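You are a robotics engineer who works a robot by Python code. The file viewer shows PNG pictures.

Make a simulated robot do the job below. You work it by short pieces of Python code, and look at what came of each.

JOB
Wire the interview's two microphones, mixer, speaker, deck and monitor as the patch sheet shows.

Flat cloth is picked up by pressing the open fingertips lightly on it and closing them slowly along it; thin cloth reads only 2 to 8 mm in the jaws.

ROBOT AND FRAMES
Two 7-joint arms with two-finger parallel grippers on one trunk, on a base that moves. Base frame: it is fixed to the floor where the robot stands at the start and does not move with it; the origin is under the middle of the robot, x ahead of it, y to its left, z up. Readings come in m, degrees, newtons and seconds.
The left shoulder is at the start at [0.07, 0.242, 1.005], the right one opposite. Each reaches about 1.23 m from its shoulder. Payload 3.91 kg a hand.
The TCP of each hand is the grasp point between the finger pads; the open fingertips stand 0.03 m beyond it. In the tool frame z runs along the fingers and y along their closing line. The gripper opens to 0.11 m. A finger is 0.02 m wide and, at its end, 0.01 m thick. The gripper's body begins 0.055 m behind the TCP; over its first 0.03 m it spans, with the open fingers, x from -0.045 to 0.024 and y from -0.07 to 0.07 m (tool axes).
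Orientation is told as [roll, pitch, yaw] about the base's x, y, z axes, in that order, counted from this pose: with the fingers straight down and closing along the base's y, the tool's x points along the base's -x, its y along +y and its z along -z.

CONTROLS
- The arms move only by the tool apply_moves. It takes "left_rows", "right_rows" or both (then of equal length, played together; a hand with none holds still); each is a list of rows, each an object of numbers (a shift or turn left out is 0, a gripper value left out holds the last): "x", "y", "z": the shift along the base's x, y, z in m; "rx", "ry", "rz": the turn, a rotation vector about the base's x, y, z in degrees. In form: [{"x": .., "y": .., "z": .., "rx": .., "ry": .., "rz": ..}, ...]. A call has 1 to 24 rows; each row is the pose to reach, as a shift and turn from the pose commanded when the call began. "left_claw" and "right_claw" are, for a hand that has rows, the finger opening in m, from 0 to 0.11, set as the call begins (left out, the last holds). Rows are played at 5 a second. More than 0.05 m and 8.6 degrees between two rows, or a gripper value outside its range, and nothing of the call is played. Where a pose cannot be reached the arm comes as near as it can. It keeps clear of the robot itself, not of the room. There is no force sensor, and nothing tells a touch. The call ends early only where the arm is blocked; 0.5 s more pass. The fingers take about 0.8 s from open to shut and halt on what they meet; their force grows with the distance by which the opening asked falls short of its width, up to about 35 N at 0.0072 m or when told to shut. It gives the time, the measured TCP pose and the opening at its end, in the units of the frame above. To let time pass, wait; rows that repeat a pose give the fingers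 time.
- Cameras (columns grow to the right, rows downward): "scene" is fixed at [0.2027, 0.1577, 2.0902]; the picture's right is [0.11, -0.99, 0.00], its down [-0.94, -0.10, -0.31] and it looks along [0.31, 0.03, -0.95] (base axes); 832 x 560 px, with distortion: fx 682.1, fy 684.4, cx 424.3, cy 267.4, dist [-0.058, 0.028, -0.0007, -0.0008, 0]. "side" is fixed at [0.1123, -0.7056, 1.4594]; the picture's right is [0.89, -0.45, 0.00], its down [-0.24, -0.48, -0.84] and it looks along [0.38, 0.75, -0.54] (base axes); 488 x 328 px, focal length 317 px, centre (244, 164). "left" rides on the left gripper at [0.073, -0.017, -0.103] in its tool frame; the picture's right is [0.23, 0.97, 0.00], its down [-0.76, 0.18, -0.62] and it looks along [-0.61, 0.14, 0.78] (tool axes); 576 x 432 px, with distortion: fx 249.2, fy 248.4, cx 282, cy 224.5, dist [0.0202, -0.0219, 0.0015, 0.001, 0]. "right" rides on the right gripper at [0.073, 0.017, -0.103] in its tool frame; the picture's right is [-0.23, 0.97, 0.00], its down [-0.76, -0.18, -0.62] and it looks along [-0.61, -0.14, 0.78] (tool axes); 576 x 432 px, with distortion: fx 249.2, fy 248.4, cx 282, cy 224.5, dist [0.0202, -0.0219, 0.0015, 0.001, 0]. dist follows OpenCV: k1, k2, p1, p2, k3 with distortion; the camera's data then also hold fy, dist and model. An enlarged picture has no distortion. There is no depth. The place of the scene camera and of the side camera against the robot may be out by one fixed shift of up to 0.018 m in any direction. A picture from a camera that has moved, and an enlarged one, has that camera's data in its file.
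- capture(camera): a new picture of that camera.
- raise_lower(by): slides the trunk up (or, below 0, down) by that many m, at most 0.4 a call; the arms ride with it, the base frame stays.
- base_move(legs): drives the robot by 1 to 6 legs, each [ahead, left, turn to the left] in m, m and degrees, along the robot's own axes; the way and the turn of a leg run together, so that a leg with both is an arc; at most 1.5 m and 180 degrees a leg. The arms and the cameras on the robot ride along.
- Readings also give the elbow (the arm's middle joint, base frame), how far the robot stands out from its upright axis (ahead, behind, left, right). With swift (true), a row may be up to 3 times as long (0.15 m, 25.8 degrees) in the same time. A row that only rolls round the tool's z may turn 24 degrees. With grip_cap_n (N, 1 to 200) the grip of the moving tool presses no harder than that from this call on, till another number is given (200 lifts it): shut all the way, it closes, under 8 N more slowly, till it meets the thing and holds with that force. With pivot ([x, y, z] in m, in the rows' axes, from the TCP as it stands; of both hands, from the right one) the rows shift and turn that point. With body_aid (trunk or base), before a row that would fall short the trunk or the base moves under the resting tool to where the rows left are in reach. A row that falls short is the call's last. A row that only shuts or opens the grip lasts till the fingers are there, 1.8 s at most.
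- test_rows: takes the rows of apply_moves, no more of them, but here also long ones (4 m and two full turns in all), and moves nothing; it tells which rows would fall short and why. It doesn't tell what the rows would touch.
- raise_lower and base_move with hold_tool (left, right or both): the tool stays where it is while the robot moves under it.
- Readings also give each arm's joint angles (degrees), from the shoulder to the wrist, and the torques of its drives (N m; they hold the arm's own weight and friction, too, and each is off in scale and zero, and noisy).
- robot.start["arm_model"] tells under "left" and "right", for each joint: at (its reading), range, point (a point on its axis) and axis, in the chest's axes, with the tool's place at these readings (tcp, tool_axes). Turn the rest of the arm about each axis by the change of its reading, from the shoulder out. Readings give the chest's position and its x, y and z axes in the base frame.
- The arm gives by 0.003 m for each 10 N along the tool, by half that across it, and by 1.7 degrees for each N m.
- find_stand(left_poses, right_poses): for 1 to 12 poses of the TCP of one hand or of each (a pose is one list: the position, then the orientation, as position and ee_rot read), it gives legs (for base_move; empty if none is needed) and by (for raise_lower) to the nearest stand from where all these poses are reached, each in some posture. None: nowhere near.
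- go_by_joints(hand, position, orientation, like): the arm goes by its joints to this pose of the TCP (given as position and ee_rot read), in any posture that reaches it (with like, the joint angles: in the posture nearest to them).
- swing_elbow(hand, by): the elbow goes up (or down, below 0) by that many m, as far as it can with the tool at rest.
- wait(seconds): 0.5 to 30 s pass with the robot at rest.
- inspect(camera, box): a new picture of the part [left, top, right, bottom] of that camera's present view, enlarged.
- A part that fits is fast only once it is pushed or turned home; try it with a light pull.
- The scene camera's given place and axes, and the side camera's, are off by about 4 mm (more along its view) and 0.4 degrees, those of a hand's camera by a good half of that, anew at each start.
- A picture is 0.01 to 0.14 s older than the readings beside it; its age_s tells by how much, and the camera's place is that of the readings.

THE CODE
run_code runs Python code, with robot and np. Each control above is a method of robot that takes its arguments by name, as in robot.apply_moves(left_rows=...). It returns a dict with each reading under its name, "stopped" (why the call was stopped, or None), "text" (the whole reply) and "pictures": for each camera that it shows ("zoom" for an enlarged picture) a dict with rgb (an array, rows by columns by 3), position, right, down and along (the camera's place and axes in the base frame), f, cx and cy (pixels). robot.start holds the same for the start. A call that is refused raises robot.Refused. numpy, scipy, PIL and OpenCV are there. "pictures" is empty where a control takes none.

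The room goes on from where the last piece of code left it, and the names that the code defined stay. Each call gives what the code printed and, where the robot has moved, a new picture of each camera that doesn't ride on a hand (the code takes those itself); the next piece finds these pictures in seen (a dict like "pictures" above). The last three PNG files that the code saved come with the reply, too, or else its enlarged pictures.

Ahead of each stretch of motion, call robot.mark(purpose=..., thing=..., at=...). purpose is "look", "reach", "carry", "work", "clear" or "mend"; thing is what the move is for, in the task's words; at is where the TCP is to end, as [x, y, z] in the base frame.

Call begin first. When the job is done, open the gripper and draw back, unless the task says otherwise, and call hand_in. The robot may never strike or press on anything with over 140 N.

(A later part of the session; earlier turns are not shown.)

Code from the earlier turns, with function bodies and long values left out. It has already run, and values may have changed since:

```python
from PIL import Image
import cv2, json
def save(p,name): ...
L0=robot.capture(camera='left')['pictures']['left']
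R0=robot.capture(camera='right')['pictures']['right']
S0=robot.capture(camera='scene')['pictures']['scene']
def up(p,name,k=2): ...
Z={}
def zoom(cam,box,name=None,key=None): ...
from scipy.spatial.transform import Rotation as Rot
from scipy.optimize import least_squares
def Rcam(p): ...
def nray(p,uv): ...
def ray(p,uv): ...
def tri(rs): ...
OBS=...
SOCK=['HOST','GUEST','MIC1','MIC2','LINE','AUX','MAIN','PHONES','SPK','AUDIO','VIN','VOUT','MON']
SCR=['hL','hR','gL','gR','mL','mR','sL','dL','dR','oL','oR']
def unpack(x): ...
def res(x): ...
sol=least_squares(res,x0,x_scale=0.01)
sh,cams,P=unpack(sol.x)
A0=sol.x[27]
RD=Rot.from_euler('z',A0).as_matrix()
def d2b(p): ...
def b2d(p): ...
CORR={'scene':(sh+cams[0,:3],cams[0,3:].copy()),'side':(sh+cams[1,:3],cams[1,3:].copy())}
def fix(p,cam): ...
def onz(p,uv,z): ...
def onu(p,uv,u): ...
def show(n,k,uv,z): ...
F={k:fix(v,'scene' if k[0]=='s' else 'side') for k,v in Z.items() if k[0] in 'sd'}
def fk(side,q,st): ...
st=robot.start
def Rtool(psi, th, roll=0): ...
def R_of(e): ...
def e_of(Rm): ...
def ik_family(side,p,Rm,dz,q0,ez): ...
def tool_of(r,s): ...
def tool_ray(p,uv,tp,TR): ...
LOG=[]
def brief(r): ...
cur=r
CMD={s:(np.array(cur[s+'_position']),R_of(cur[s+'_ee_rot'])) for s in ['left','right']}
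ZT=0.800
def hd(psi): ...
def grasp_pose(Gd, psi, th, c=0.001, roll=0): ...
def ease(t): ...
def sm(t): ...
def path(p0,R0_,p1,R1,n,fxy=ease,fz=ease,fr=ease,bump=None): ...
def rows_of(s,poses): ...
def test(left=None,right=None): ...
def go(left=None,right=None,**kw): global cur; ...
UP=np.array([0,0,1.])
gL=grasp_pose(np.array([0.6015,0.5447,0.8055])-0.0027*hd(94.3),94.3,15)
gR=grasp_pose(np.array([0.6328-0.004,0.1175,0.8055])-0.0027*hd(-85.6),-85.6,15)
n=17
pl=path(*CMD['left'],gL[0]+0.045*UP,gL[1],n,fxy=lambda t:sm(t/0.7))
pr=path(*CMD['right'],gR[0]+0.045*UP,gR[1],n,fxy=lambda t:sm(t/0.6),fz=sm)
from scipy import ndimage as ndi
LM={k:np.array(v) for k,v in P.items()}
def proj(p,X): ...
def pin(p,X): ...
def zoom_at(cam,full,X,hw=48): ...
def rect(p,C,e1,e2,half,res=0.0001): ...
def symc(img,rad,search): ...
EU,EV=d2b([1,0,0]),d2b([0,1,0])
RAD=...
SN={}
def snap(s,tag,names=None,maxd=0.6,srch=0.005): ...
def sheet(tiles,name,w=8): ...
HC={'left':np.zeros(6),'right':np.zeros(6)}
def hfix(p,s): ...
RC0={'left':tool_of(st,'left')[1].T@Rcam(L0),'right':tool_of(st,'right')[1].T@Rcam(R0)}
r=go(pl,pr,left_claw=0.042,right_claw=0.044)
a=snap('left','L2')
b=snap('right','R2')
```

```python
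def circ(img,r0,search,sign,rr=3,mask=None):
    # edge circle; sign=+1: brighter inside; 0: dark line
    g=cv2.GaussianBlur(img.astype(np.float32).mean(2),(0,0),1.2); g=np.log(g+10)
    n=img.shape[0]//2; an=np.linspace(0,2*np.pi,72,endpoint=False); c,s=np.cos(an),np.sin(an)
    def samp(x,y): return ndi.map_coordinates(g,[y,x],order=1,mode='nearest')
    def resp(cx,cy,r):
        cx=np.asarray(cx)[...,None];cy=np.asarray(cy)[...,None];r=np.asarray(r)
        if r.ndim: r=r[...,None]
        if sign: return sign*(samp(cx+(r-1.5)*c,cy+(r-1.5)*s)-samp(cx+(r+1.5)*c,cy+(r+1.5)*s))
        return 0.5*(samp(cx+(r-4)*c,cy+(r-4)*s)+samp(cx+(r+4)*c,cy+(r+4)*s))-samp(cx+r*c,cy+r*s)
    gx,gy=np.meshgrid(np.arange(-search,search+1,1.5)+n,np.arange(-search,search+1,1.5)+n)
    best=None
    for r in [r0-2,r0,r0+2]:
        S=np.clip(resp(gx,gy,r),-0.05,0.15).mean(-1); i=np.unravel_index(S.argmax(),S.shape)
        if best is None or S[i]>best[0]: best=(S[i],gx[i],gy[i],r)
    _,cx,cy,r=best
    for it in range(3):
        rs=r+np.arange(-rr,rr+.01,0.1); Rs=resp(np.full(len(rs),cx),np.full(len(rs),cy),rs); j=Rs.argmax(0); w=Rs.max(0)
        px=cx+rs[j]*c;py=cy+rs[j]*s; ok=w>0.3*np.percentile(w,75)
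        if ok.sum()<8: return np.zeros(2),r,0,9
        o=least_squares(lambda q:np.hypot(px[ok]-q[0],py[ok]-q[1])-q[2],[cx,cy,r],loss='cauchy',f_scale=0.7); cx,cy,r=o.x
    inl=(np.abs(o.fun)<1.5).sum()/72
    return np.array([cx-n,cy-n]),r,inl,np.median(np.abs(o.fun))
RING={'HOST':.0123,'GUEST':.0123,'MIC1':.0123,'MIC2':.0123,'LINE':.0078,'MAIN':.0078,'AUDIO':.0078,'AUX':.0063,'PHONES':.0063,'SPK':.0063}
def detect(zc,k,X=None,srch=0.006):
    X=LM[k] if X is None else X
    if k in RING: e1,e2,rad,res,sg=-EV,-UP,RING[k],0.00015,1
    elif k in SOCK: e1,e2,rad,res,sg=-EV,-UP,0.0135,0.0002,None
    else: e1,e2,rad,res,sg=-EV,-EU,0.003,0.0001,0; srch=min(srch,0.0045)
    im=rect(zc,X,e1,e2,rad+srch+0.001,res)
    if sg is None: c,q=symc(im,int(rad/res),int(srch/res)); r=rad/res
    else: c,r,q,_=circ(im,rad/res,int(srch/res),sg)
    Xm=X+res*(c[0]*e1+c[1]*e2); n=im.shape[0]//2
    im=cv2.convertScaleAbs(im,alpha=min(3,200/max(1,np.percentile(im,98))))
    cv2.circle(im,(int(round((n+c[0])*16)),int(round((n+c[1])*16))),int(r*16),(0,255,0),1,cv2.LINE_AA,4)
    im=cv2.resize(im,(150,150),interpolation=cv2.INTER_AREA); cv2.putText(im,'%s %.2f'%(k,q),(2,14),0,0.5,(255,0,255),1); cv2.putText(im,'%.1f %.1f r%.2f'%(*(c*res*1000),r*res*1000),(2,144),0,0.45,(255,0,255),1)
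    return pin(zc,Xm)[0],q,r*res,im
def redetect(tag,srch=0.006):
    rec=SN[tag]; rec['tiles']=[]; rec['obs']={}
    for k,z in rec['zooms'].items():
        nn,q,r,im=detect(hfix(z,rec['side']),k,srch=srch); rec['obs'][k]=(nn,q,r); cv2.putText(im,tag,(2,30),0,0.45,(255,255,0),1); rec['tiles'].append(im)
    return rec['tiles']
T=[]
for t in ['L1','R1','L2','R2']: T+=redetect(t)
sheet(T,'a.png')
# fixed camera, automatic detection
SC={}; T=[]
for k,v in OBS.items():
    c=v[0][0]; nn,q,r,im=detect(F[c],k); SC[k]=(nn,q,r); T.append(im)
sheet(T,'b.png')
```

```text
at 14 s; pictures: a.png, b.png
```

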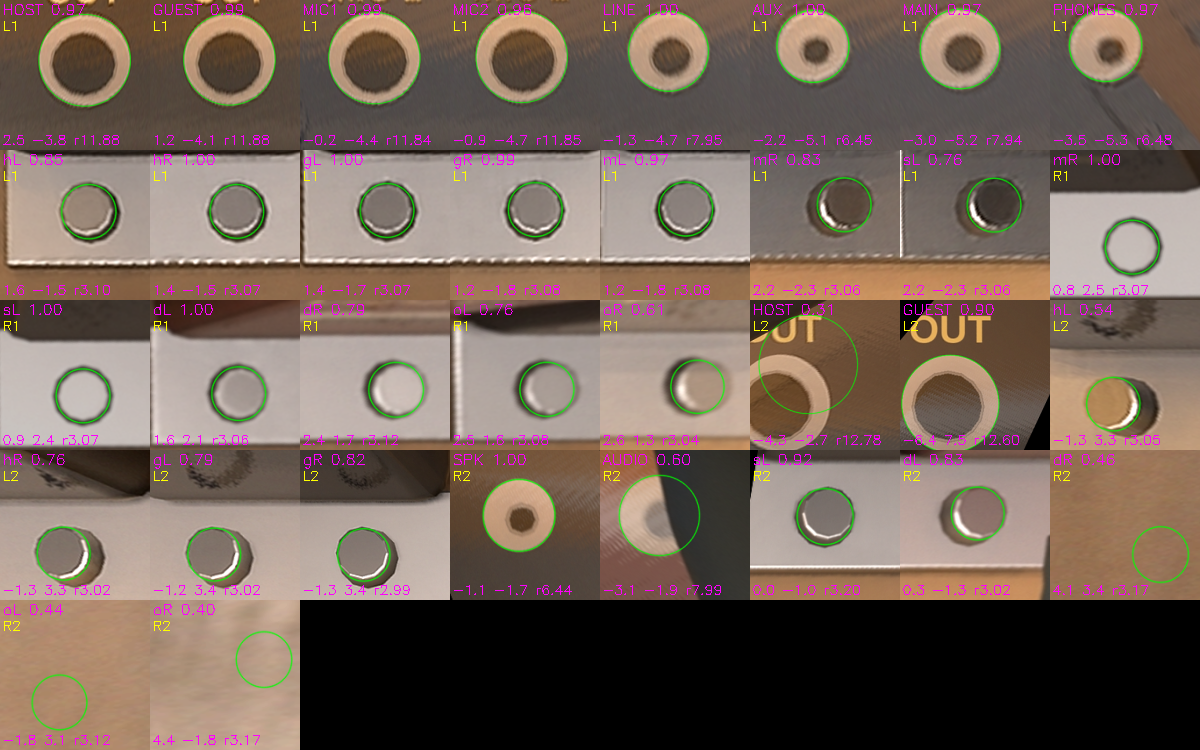

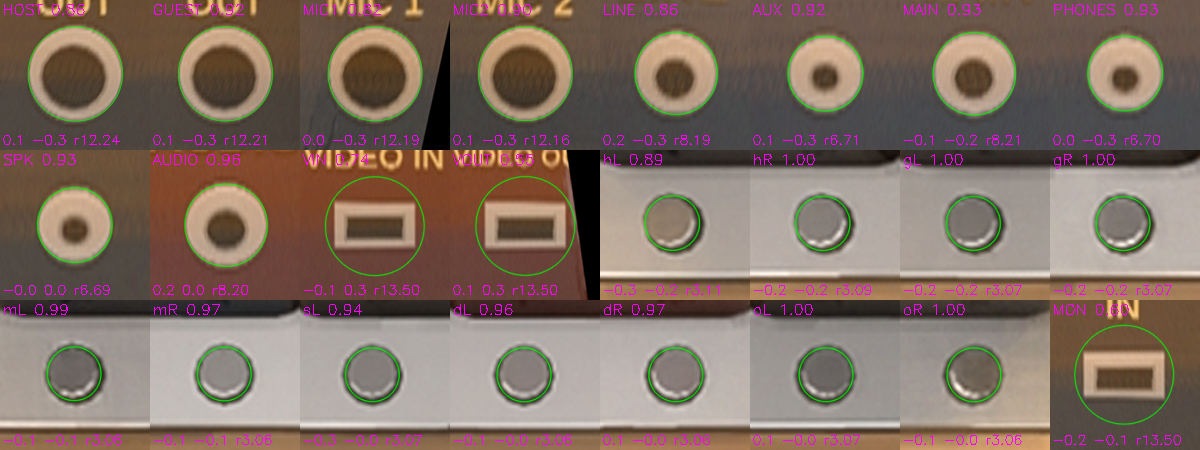

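```python
for t in ['L2']:
    rec=SN[t]
    for k in ['HOST','GUEST']:
        nn,q,r,im=detect(rec['zooms'][k],k,X=LM[k]+0.008*EV-0.008*UP); rec['obs'][k]=(nn,q,r); print(k,q,r)
for k in ['AUDIO','dR','oL','oR']: SN['R2']['obs'].pop(k,None)
SIDEOBS={k:nray(Z[c],(a,b))[:2] for k,v in OBS.items() for c,a,b in v if c[0]=='d'}
NL=len(SOCK)+len(SCR)
def bundle(tags,sp=0.0005,sr=0.06,verbose=True):
    global LM,A0n,VIEW,BX,BCOV
    nv=len(tags)
    def un(x):
        sh=x[:3]; cams=x[3:27].reshape(4,6); a,u0,zs,u1,zc=x[27:32]
        U=np.array([np.cos(a),np.sin(a),0]);V=np.array([-np.sin(a),np.cos(a),0])
        P_={k:U*u0+V*x[32+i]+[0,0,zs] for i,k in enumerate(SOCK)}
        P_.update({k:U*u1+V*x[32+len(SOCK)+i]+[0,0,zc] for i,k in enumerate(SCR)})
        return sh,cams,P_,x[32+NL:].reshape(nv,6)
    def f(x,rep=False):
        sh,cams,P_,vw=un(x); r=[]
        for i,(p,ob,sg) in enumerate([(S0,{k:v[0] for k,v in SC.items()},0.35/4000),(Z['d2'],SIDEOBS,1.0/1730)]):
            o=p['position']+cams[i,:3]+sh; Rm=Rot.from_rotvec(cams[i,3:]).as_matrix()@Rcam(p)
            for k,nn in ob.items():
                q=(P_[k]-o)@Rm; r+=list((q[:2]/q[2]-nn)/(sg*(1.5 if k in SCR else 1)))
        for j,t in enumerate(tags):
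            rec=SN[t]; p=rec['full']; i=2 if rec['side']=='left' else 3; R_=Rcam(p)
            o=p['position']+R_@cams[i,:3]+vw[j,:3]; Rm=Rot.from_rotvec(vw[j,3:]).as_matrix()@R_@Rot.from_rotvec(cams[i,3:]).as_matrix()
            e=[]
            for k,(nn,ql,_) in rec['obs'].items():
                if ql<0.6: continue
                q=(P_[k]-o)@Rm; d=q[:2]/q[2]-nn; sg=np.hypot(0.0003,(0.0002 if k in SCR else 0.00008)/q[2]); r+=list(d/sg); e.append(np.linalg.norm(d)*q[2]*1000)
            if rep: print(' ',t,'shift',np.round(b2d(vw[j,:3])*1000,2),'turn',np.round(np.degrees(vw[j,3:]),3),'res mm',np.round(e,2))
            r+=list(vw[j,:3]/sp)+list(vw[j,3:]/np.radians(sr))
        r+=list(sh/0.009)
        for i in range(4):
            s=1 if i<2 else 0.6
            r+=list(cams[i,:3]/(0.003*s))+list(cams[i,3:]/np.radians(0.3*s))
        r+=EXTRA(cams)
        return np.array(r)
    x0=np.concatenate([sol.x,np.zeros(6*nv)]); x0[15:27]=0
    so=least_squares(f,x0,x_scale=0.01,loss='soft_l1',f_scale=2); x=so.x; BX=x
    sh_,cams_,P_,vw=un(x); BCOV=np.linalg.inv(so.jac.T@so.jac); sd=np.sqrt(np.diag(BCOV))
    LM=P_; HC['left']=cams_[2].copy();HC['right']=cams_[3].copy()
    CORR['scene']=(sh_+cams_[0,:3],cams_[0,3:].copy());CORR['side']=(sh_+cams_[1,:3],cams_[1,3:].copy())
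    VIEW={t:vw[j] for j,t in enumerate(tags)}
    if verbose:
        f(x,True)
    print('cost',round(so.cost,1),len(so.fun),'angle',np.degrees(x[27]),'u0,zs,u1,zc',x[28:32],'sd',sd[28:32]*1000)
    for i,s in [(2,'left'),(3,'right')]: print(s,np.round(cams_[i,:3]*1000,2),np.round(np.degrees(cams_[i,3:]),3),'sd',np.round(sd[3+6*i:6+6*i]*1000,2),np.round(np.degrees(sd[6+6*i:9+6*i]),2))
def EXTRA(cams): return []
bundle(['L1','R1','L2','R2'])
for k in SOCK: print(k,b2d(LM[k]))
Z['l5']=zoom('left',[215,100,360,225],'a.png');Z['r5']=zoom('right',[210,100,355,225],'b.png')
print({k:(Z[k]['f'],Z[k]['cx'],Z[k]['cy']) for k in ['l5','r5']})
```

```text
HOST 1.0 0.01262692293998195
GUEST 1.0 0.012595711837946354
  L1 shift [-0.08  0.14  0.03] turn [0.027 0.012 0.032] res mm [0.07 0.02 0.03 0.02 0.06 0.03 0.02 0.05 0.04 0.07 0.01 0.12 0.13 0.15 0.09]
  R1 shift [-0.01  0.08 -0.11] turn [0.01  0.003 0.004] res mm [0.07 0.05 0.03 0.06 0.02 0.03]
  L2 shift [ 0.27 -0.06  0.04] turn [-0.001 -0.    -0.027] res mm [0.05 0.03 0.16 0.1  0.08]
  R2 shift [-0.17 -0.13  0.06] turn [-0.013  0.007 -0.014] res mm [0.02 0.05 0.11]
cost 12.0 181 angle 5.97514930012482 u0,zs,u1,zc [0.6967 0.8317 0.6906 0.8026] sd [0.82   1.6258 0.8196 1.6646]
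left [-1.23 -1.13 -3.25] [0.075 0.211 0.085] sd [0.61 1.2  1.06] [0.11 0.09 0.09]
right [-0.92  0.65  2.16] [-0.083 -0.042  0.038] sd [0.78 1.24 1.15] [0.12 0.11 0.11]
HOST [0.6955 0.6433 0.8317]
GUEST [0.6957 0.5429 0.8317]
MIC1 [0.6959 0.4547 0.8317]
MIC2 [0.696  0.4067 0.8317]
LINE [0.696  0.3595 0.8317]
AUX [0.6961 0.3165 0.8317]
MAIN [0.6962 0.2733 0.8317]
PHONES [0.6963 0.2303 0.8317]
SPK [0.6964 0.1422 0.8317]
AUDIO [0.6966 0.052  0.8317]
VIN [ 0.6967 -0.003   0.8317]
VOUT [ 0.6968 -0.058   0.8317]
MON [ 0.697  -0.1733  0.8317]
{'l5': (865.8, 269.1, 433.4), 'r5': (865.8, 286.4, 433.4)}
at 14 s; pictures: a.png, b.png
```

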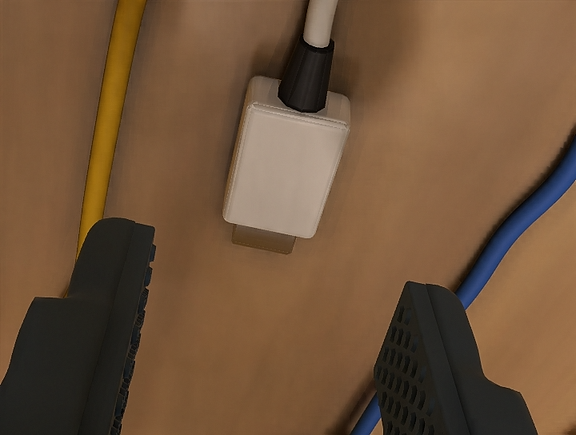

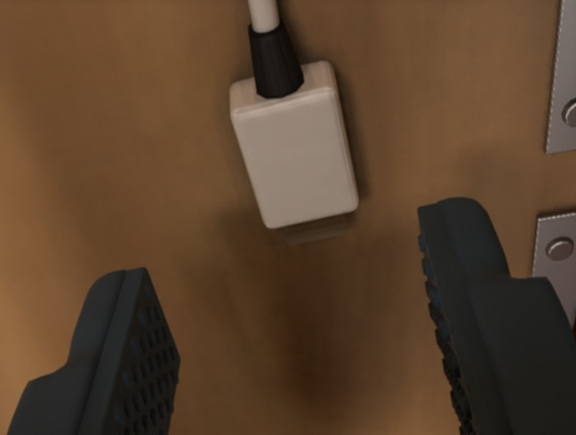

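```python
MNT={'left':[],'right':[]}
def addmnt(s,p,tool):
    tp,TR=tool; MNT[s].append((TR.T@(p['position']-tp),TR.T@Rcam(p)))
addmnt('left',L0,tool_of(st,'left'));addmnt('right',R0,tool_of(st,'right'))
for t in SN: addmnt(SN[t]['side'],SN[t]['full'],SN[t]['tool'])
def mount(s):
    return np.mean([m[0] for m in MNT[s]],0),Rot.from_matrix([m[1] for m in MNT[s]]).mean().as_matrix()
def tool_from_cam(p,s):
    t,Rm=mount(s); TR=Rcam(p)@Rm.T; return p['position']-TR@t,TR
def draw(im,p,pts,col,k=1,closed=True):
    uv,_=proj(p,np.array(pts)); uv=(uv+0.5)*k-0.5
    cv2.polylines(im,[np.round(uv*16).astype(np.int32)],closed,col,1,cv2.LINE_AA,4)
def finger_overlay(p,s,w,k=2):
    tp,TR=tool_from_cam(p,s); pc=hfix(p,s); im=cv2.resize(cv2.convertScaleAbs(p['rgb'],alpha=2.0),None,fx=k,fy=k,interpolation=cv2.INTER_CUBIC)
    for sg in(-1,1):
        y=sg*w/2
        draw(im,pc,[tp+TR@np.array(q) for q in [(.01,y,-.03),(.01,y,.03),(-.01,y,.03),(-.01,y,-.03)]],(0,255,0),k,False)
        draw(im,pc,[tp+TR@np.array(q) for q in [(.01,y,.03),(.01,y+sg*.01,.03),(.01,y+sg*.01,.01)]],(255,255,0),k,False)
    return im
print(mount('left')[0],mount('right')[0])
Image.fromarray(finger_overlay(Z['l5'],'left',0.042)).save('a.png')
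Image.fromarray(finger_overlay(Z['r5'],'right',0.044)).save('b.png')
Image.fromarray(np.vstack([finger_overlay(L0,'left',0.11,3)[400:850,200:1500],finger_overlay(R0,'right',0.11,3)[400:850,200:1500]])).save('c.png')
```

```text
[ 0.0721 -0.0161 -0.1032] [ 0.0721  0.0182 -0.1031]
at 14 s; pictures: a.png, b.png, c.png
```

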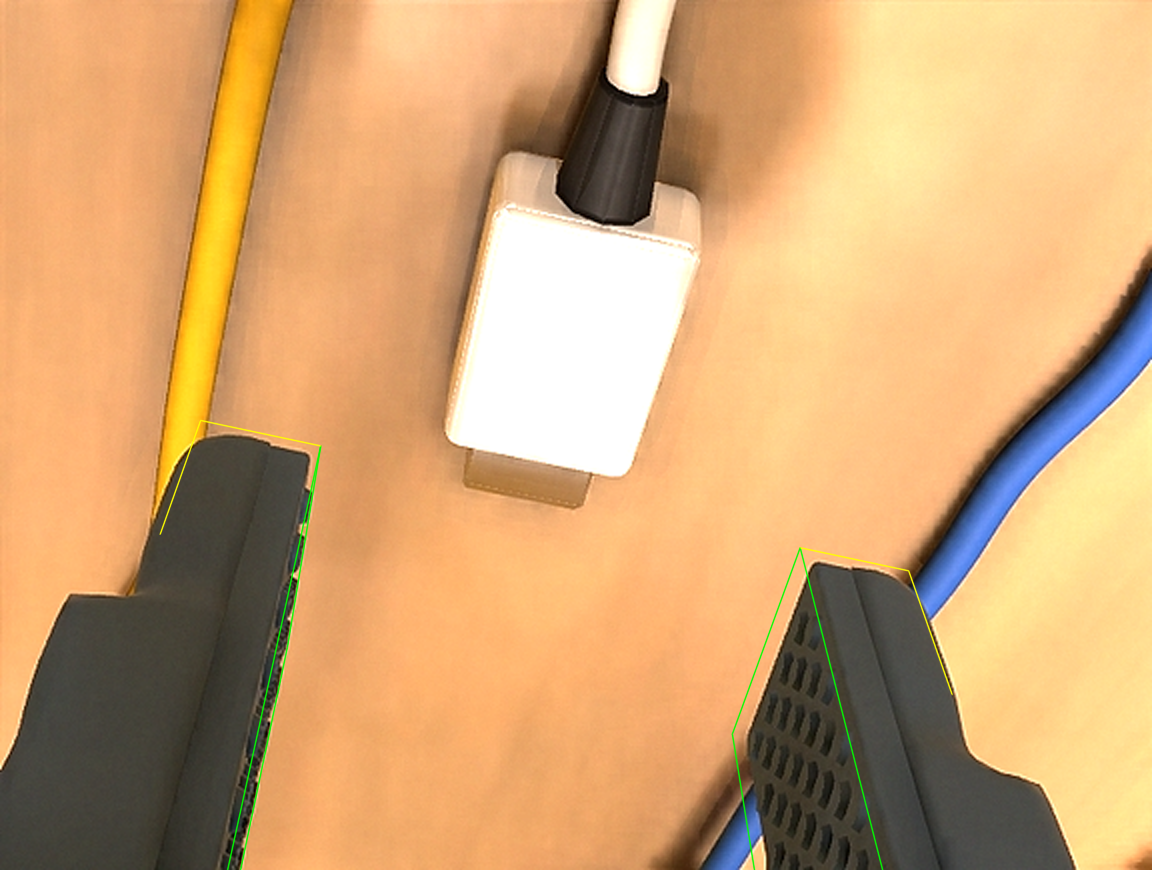

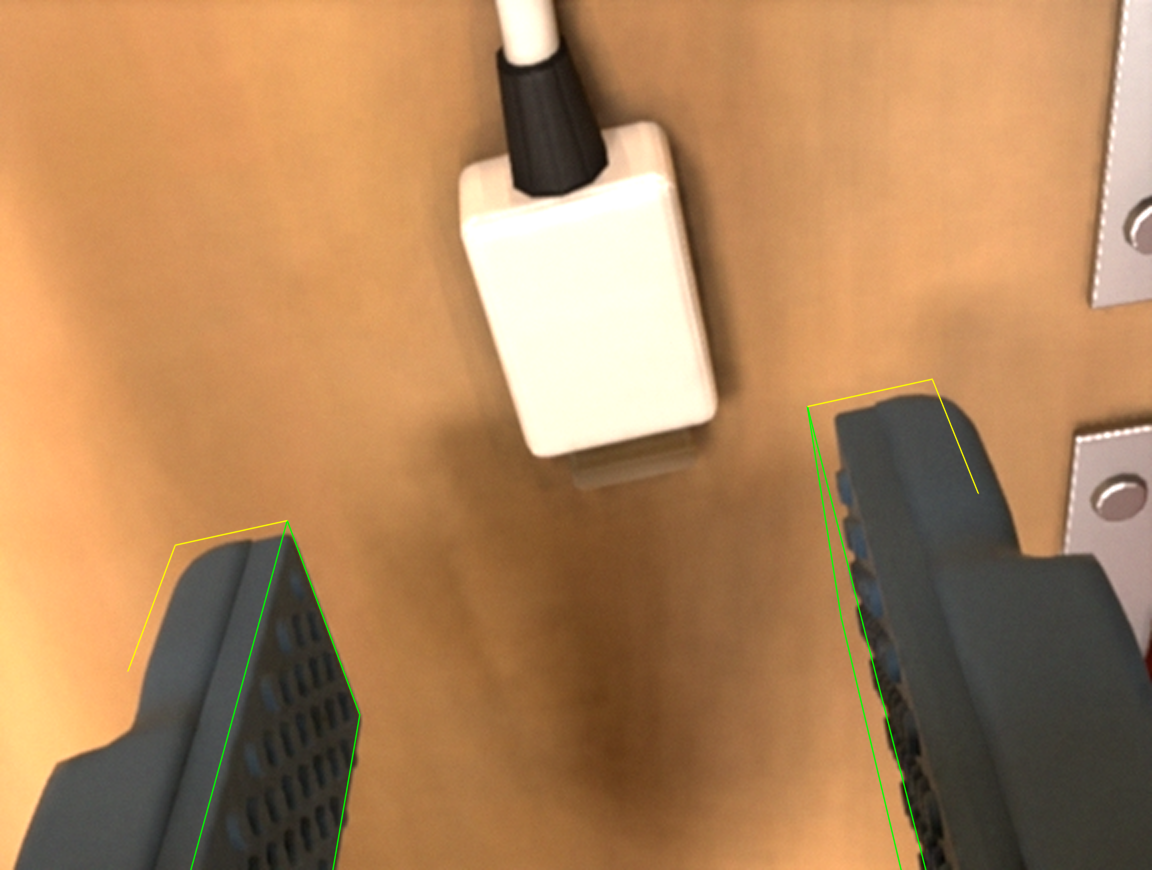

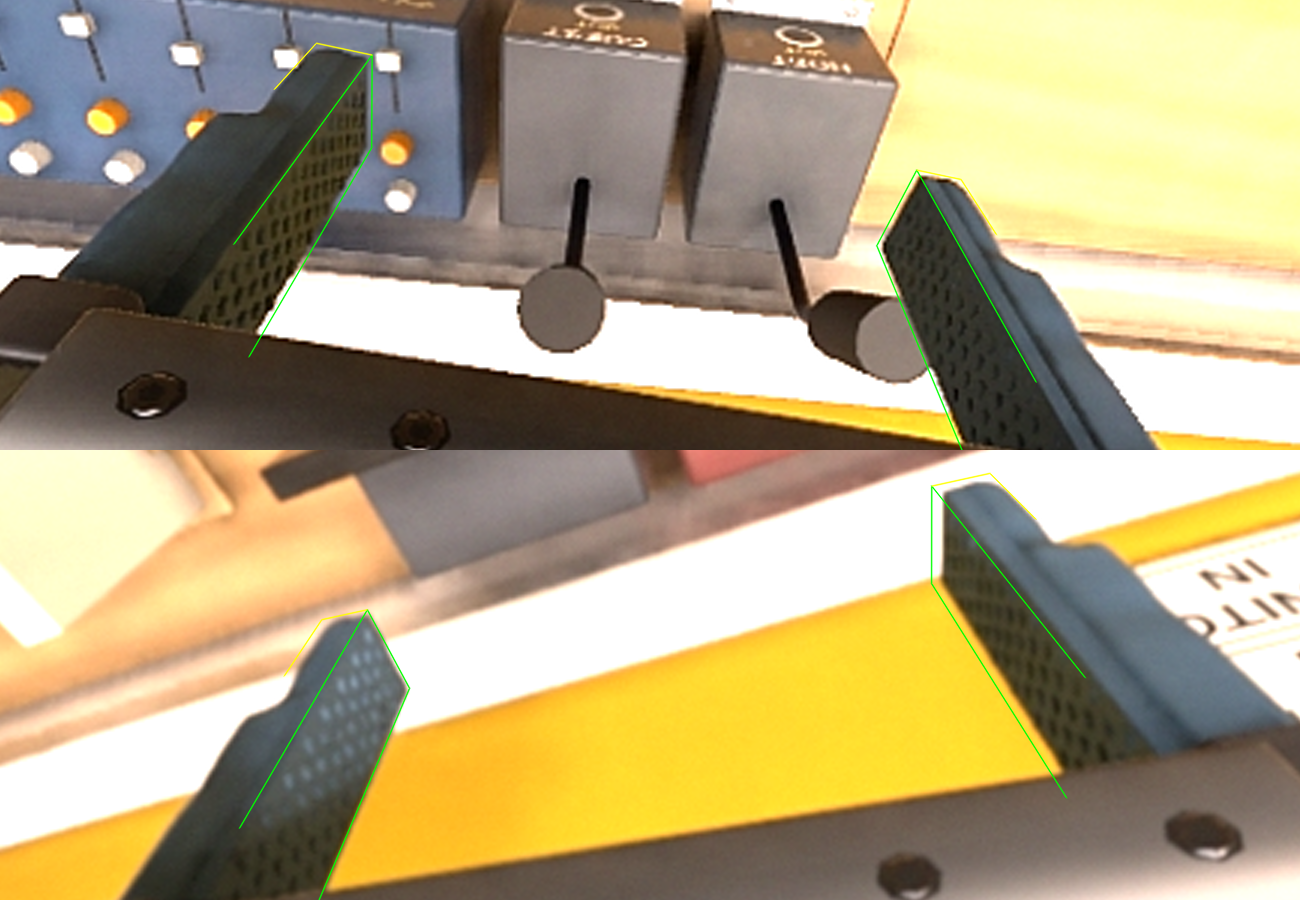

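```python
def setdesk():
    global A0,RD,EU,EV,U0,ZS
    A0=BX[27]; RD=Rot.from_euler('z',A0).as_matrix(); EU,EV=d2b([1,0,0]),d2b([0,1,0]); U0=BX[28]; ZS=BX[29]
setdesk()
def nominal_mount(s):
    sg=-1 if s=='left' else 1
    a=np.arctan2(0.2275,0.9738)*sg; Rz=Rot.from_euler('z',a).as_matrix(); c,s_=0.7829,0.6222
    Rm=np.array([[0,1,0],[-c,0,-s_],[-s_,0,c]]).T; u,_,vt=np.linalg.svd(Rm)
    return Rz@np.array([0.075,0,-0.103]),Rz@u@vt
for s in MNT: print(s,np.degrees(Rot.from_matrix(mount(s)[1]@nominal_mount(s)[1].T).as_rotvec()))
mount_avg=mount; mount=nominal_mount
F={k:fix(v,'scene' if k[0]=='s' else 'side') for k,v in Z.items() if k[0] in 'sd'}
def vfix(p,s,tag=None):
    return hfix(p,s)
l5=hfix(Z['l5'],'left');r5=hfix(Z['r5'],'right');l4=hfix(Z['l4'],'left')
# top-face corners (sharp-corner extrapolation): rear-far, rear-near, front-near, front-far
print('left plug')
for a,b,c in [((445,297),(248,100),(191,306)),((443,415),(352,125),(193,147)),((264,427),(314,240),(385,157)),((267,309),(221,221),(378,317))]:
    X,e=tri([ray(F['s12'],a),ray(l5,b),ray(l4,c)]);print(b2d(X),e)
print('right plug')
for a,b in [((381,220),(337,86)),((387,335),(229,110)),((562,323),(266,230)),((555,208),(360,209))]:
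    X,e=tri([ray(F['s13'],a),ray(r5,b)]);print(b2d(X),e)
print('boot end',[ (b2d(X),e) for X,e in [tri([ray(F['s12'],(528,359)),ray(l5,(318,40)),ray(l4,(117,221))]),tri([ray(F['s13'],(307,292)),ray(r5,(265,27))])]])
def box_edges(C,Rm,l,w,h):
    s=[np.array([a*l/2,b*w/2,c*h/2]) for a in(-1,1) for b in(-1,1) for c in(-1,1)]
    return [(C+Rm@s[i],C+Rm@s[j]) for i in range(8) for j in range(i) if (np.abs(s[i]-s[j])>1e-9).sum()==1]
for s in ['left','right']:
    tp,TR=tool_from_cam(SN[s[0].upper()+'2']['full'],s); print(s,'tool by cam',b2d(tp),e_of(TR),'cmd',b2d(CMD[s][0]),e_of(CMD[s][1]))
```

```text
left [-0.0268 -0.0487  0.0782]
right [-0.0361 -0.0227  0.055 ]
left plug
[0.6111 0.5286 0.8111] [np.float64(0.3), np.float64(0.2), np.float64(0.3)]
[0.5905 0.5271 0.8113] [np.float64(0.0), np.float64(0.1), np.float64(0.1)]
[0.5881 0.5565 0.8113] [np.float64(0.1), np.float64(0.2), np.float64(0.1)]
[0.6089 0.5584 0.8108] [np.float64(0.1), np.float64(0.2), np.float64(0.2)]
right plug
[0.6417 0.128  0.8088] [np.float64(0.2), np.float64(0.2)]
[0.6211 0.1271 0.8097] [np.float64(0.2), np.float64(0.2)]
[0.6231 0.0982 0.8108] [np.float64(0.0), np.float64(0.0)]
[0.6436 0.0992 0.81  ] [np.float64(0.3), np.float64(0.3)]
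boot end [(array([0.6017, 0.5155, 0.8063]), [np.float64(0.1), np.float64(0.3), np.float64(0.3)]), (array([0.6301, 0.1401, 0.8059]), [np.float64(0.2), np.float64(0.2)])]
left tool by cam [0.601  0.534  0.8793] [  0.4969 -14.7843  99.7537] cmd [0.6032 0.5337 0.8776] [  0.     -15.     100.1712]
right tool by cam [0.6285 0.1249 0.8789] [  0.1059 -14.9125 -79.7622] cmd [0.6283 0.1263 0.8776] [  0.     -15.     -79.7288]
at 14 s; pictures: none, as the robot has not moved
```

```python
RAW={s:CMD[s] for s in CMD}
def actual(s):
    p=robot.capture(camera=s)['pictures'][s]; return tool_from_cam(p,s)
def rebase(*ss):
    for s in ss or ('left','right'): CMD[s]=actual(s)
def go(left=None,right=None,**kw):
    global cur
    if left: kw['left_rows']=rows_of('left',left)
    if right: kw['right_rows']=rows_of('right',right)
    r=robot.apply_moves(**kw); cur=r; LOG.append(r)
    print('t',r['t'],'stopped',r['stopped'],'chest',r['chest position'])
    for s,ps in [('left',left),('right',right)]:
        if ps:
            RAW[s]=(RAW[s][0]+ps[-1][0]-CMD[s][0],ps[-1][1]@CMD[s][1].T@RAW[s][1]); CMD[s]=ps[-1]
        tp,TR=actual(s)
        print(' ',s,b2d(tp),'w',r[s+'_gripper_width'],'q',r[s+'_joint angles'],'elbow',np.round(b2d(r[s+'_elbow']),3))
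        print('      err',np.round(1000*b2d(tp-CMD[s][0]),1),np.round(np.degrees(RD.T@Rot.from_matrix(TR@CMD[s][1].T).as_rotvec()),2),'raw',np.round(1000*b2d(tp-RAW[s][0]),1),np.round(np.degrees(RD.T@Rot.from_matrix(TR@RAW[s][1].T).as_rotvec()),2),'tq',r[s+'_joint torques'])
    if r['stopped']: print(r['text'])
    return r
rebase()
gL=grasp_pose(np.array([0.5997,0.5427,0.8055])-0.003*hd(94.4),94.4,15,c=0.0012)
gR=grasp_pose(np.array([0.6324-0.0015,0.1131,0.8055])-0.003*hd(-86.1),-86.1,15,c=0.0012)
pl=path(*CMD['left'],*gL,4,fxy=lambda t:sm(t/0.5),fz=sm); pr=path(*CMD['right'],*gR,4,fxy=lambda t:sm(t/0.5),fz=sm)
robot.mark(purpose='reach',thing='white lead plugs',at=list(gL[0]))
r=go(pl,pr)
a=snap('left','L3');b=snap('right','R3')
Z['l6']=zoom('left',[215,135,360,260]);Z['r6']=zoom('right',[210,135,355,260])
Image.fromarray(finger_overlay(Z['l6'],'left',0.042)).save('a.png')
Image.fromarray(finger_overlay(Z['r6'],'right',0.044)).save('b.png')
sheet(redetect('L3')+redetect('R3'),'c.png')
```

```text
t 15.3 stopped None chest [-0.0151, 0.2515, 1.211]
  left [0.5996 0.5321 0.8334] w 0.0423 q [93.6, 61.7, -118.6, 126.7, 71.8, -83.5, 168.6] elbow [0.429 0.911 1.214]
      err [-0.9 -0.3  0.7] [ 0.19 -0.01 -0.09] raw [-3.1 -0.   2.4] [-0.06  0.45 -0.38] tq [24.55, -3.76, 16.78, 3.88, -0.1, -0.2, -0.2]
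  right [0.6294 0.1252 0.8333] w 0.0444 q [75.5, 32.4, -95.0, 114.4, -111.1, 98.0, -16.3] elbow [ 0.477 -0.303  1.09 ]
      err [-0.8  1.8  0.6] [-0.16  0.19 -0.02] raw [-0.6  0.5  1.9] [-0.06  0.1  -0.03] tq [38.73, 5.01, 16.59, 3.29, -0.25, -0.14, 0.04]
L3 cam in tool [ 0.0715 -0.0174 -0.1025] [ 0.22 -0.02  0.02]
R3 cam in tool [ 0.0761  0.0171 -0.1028] [-0.06 -0.15 -0.12]
at 15 s; pictures: scene, side, a.png, b.png, c.png
```

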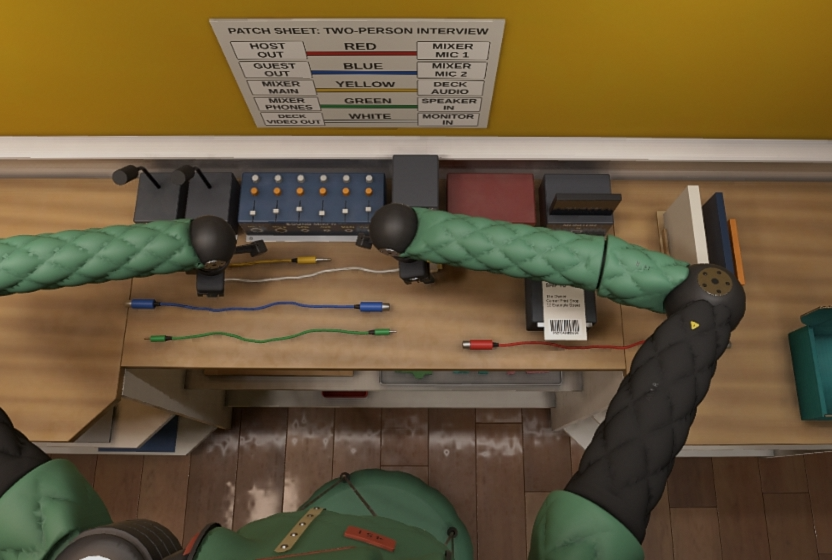

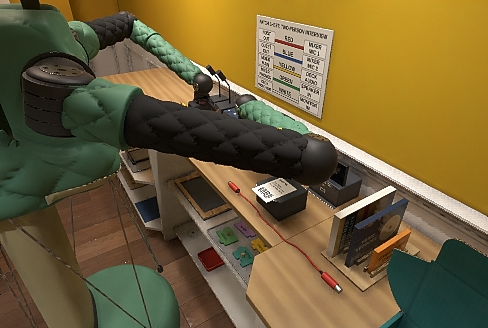

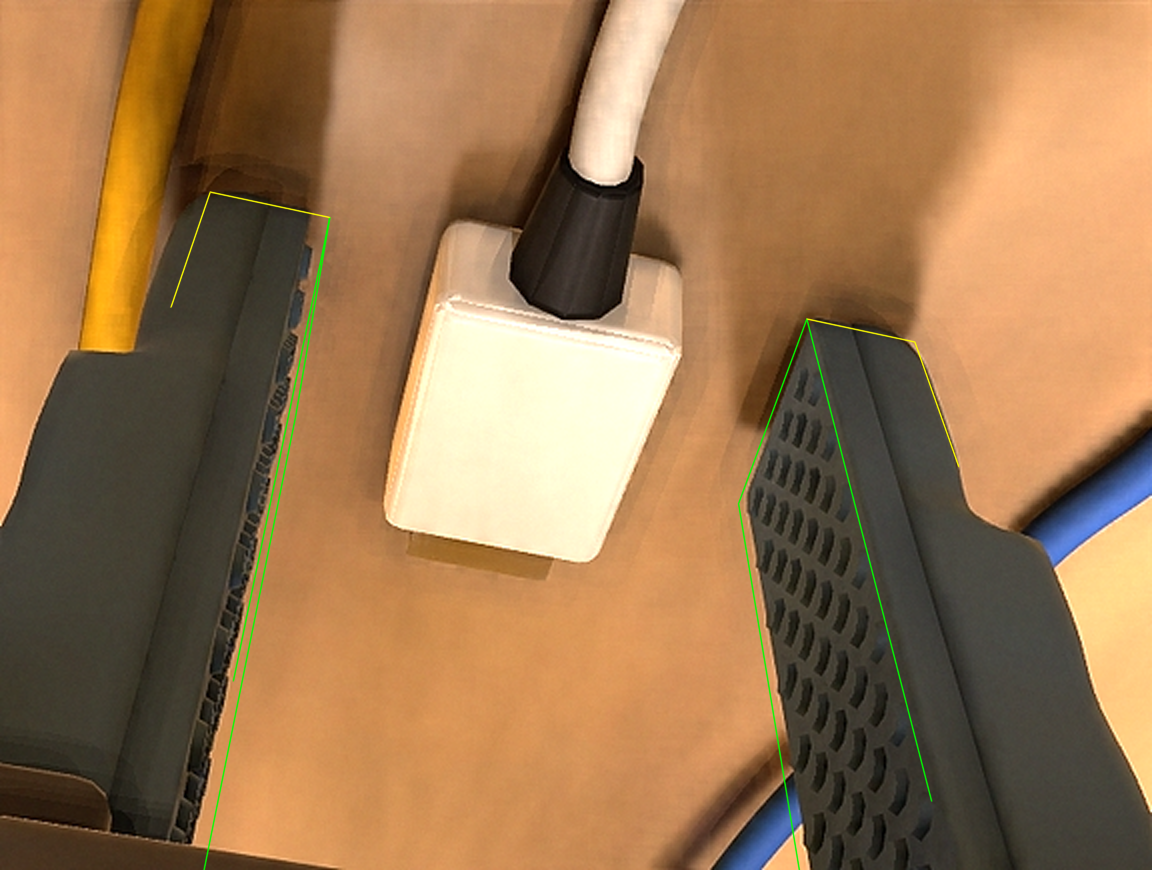

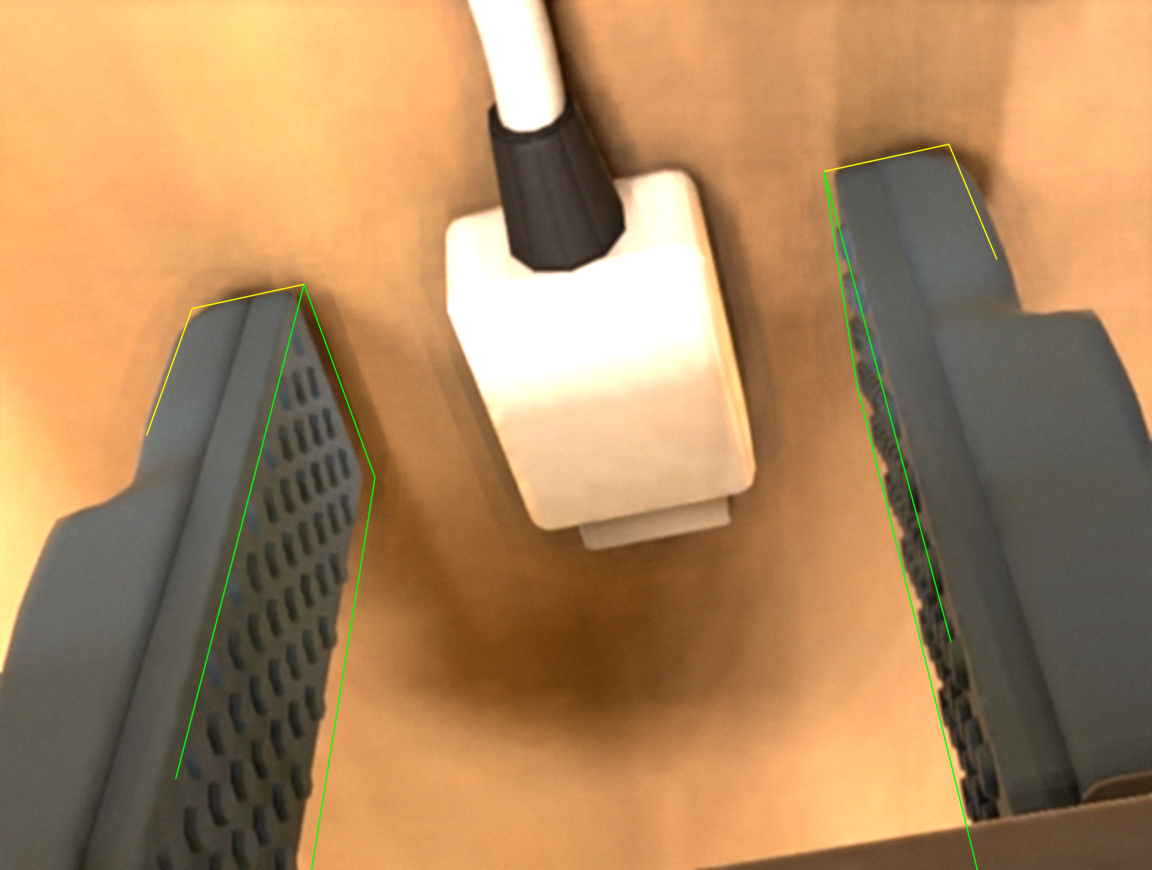

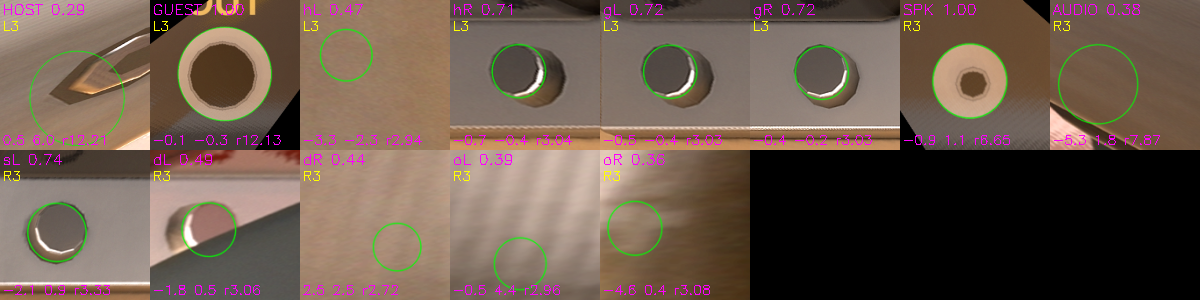

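```python
robot.mark(purpose='reach',thing='white lead plugs',at=list(gL[0]))
r=go([CMD['left']],[CMD['right']],left_claw=0.0,right_claw=0.0)
a=snap('left','L4',names=['GUEST','hR','gL','gR']);b=snap('right','R4',names=['SPK','sL'])
Z['l7']=zoom('left',[235,145,335,220]);Z['r7']=zoom('right',[235,145,335,220])
Image.fromarray(finger_overlay(Z['l7'],'left',0.021)).save('a.png')
Image.fromarray(finger_overlay(Z['r7'],'right',0.021)).save('b.png')
sheet(redetect('L4')+redetect('R4'),'c.png')
```

```text
t 16.4 stopped None chest [-0.0151, 0.2516, 1.211]
  left [0.6005 0.5317 0.833 ] w 0.0198 q [93.4, 61.8, -118.5, 126.7, 71.7, -83.4, 169.0] elbow [0.426 0.913 1.211]
      err [-0.  -0.8  0.3] [ 0.11 -0.13  0.38] raw [-2.2 -0.5  2. ] [-0.15  0.34  0.09] tq [24.07, -3.45, 16.24, 3.93, -0.17, -0.15, -0.16]
  right [0.6301 0.1233 0.8335] w 0.02 q [75.5, 32.4, -95.1, 114.3, -111.0, 98.1, -16.4] elbow [ 0.477 -0.303  1.09 ]
      err [-0.1 -0.1  0.7] [-0.43  0.29 -0.07] raw [ 0.1 -1.5  2.1] [-0.33  0.19 -0.07] tq [38.14, 4.29, 16.55, 3.21, -0.37, -0.2, -0.01]
L4 cam in tool [ 0.0726 -0.0168 -0.1049] [ 0.01 -0.13 -0.07]
R4 cam in tool [ 0.0746  0.0179 -0.1029] [ 0.19 -0.21 -0.01]
at 16 s; pictures: scene, side, a.png, b.png, c.png
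```

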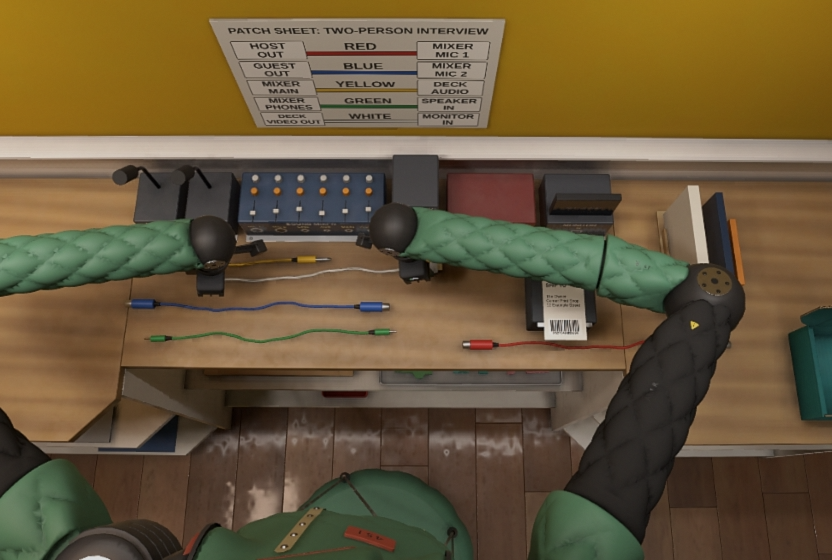

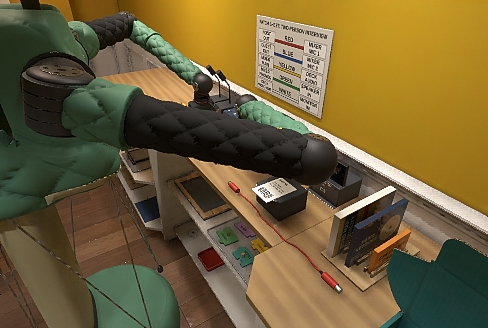

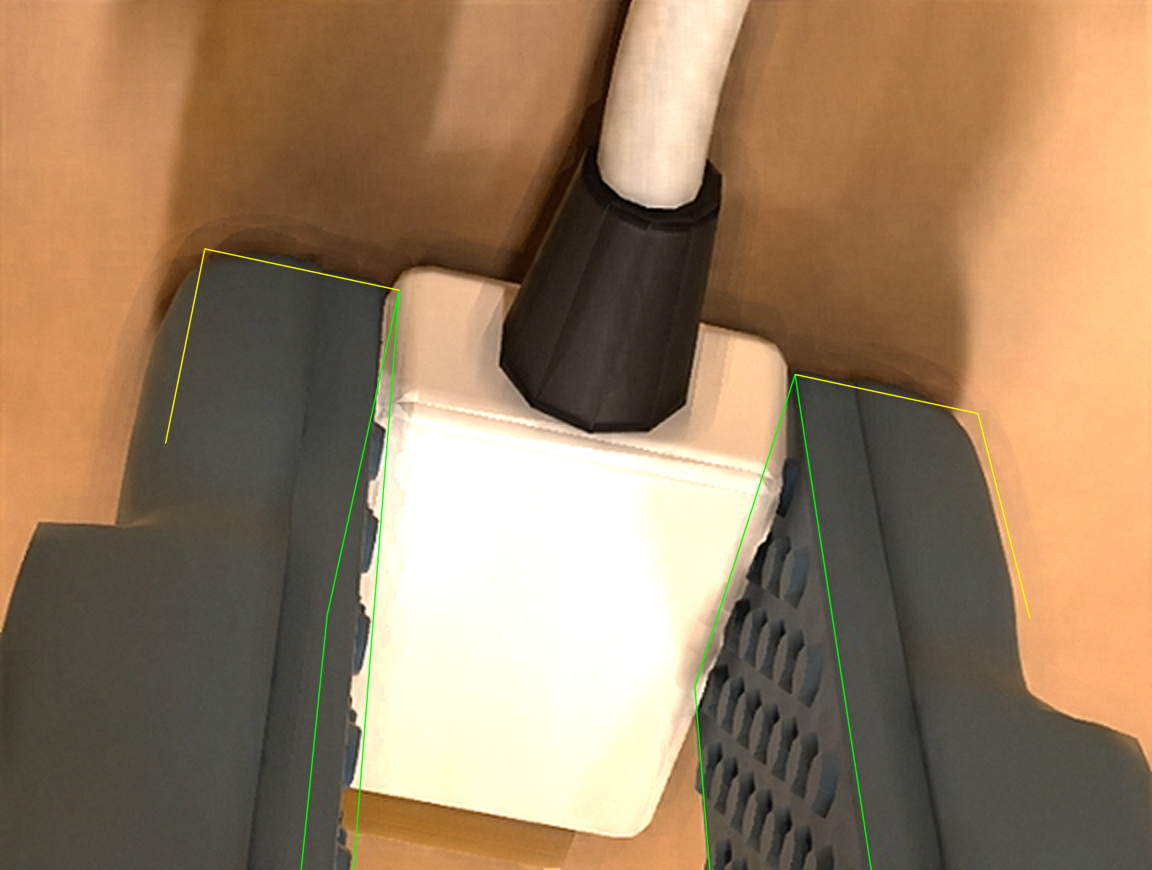

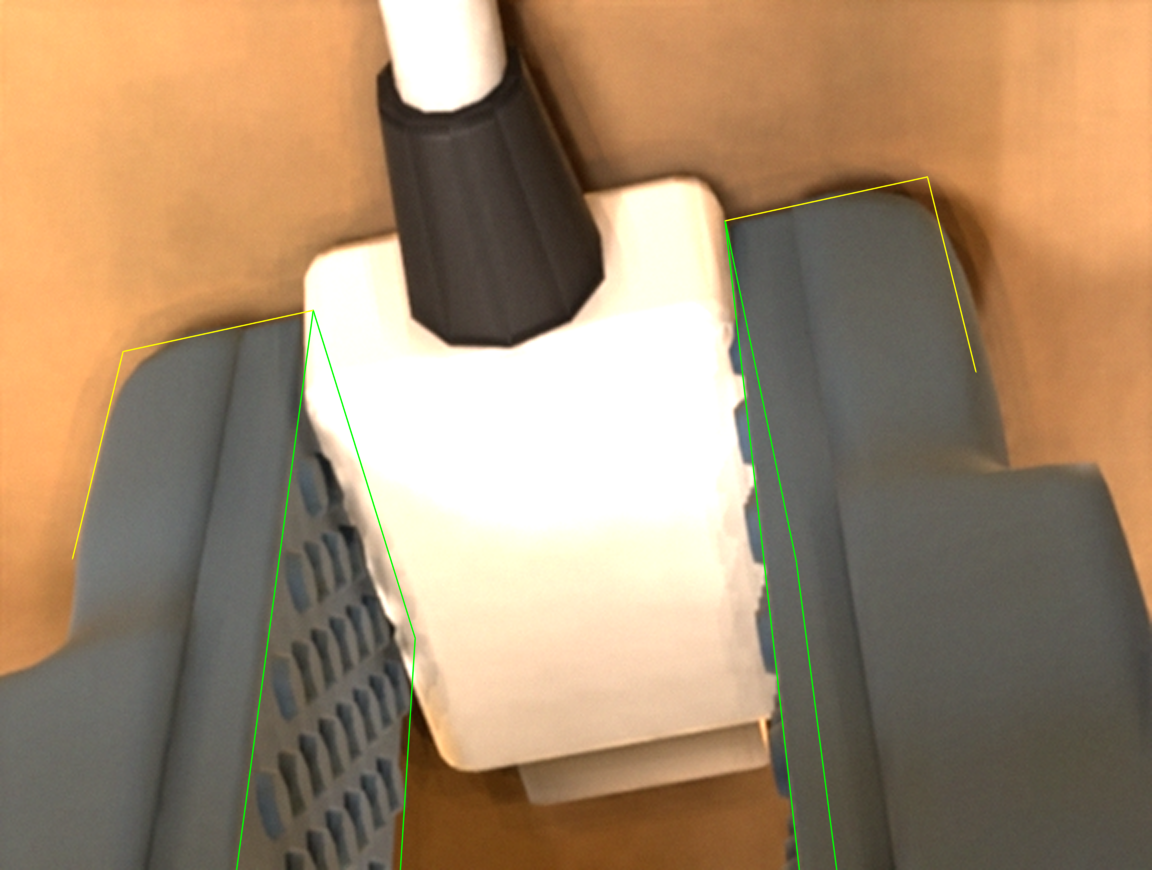

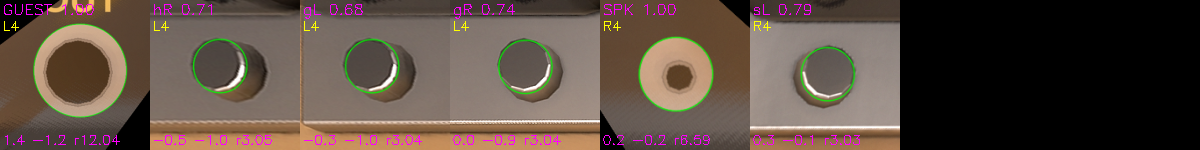

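```python
p=zoom('scene',[712,280,832,440],'a.png','s14'); p=zoom('side',[340,210,488,328],'b.png','d7')
F['s14']=fix(Z['s14'],'scene');F['d7']=fix(Z['d7'],'side')
print({k:(Z[k]['f'],Z[k]['cx'],Z[k]['cy']) for k in ['s14','d7']})
```

```text
{'s14': (2353.6, -709.5, -44.3), 'd7': (880.3, -190.2, -127.9)}
at 16 s; pictures: a.png, b.png
```

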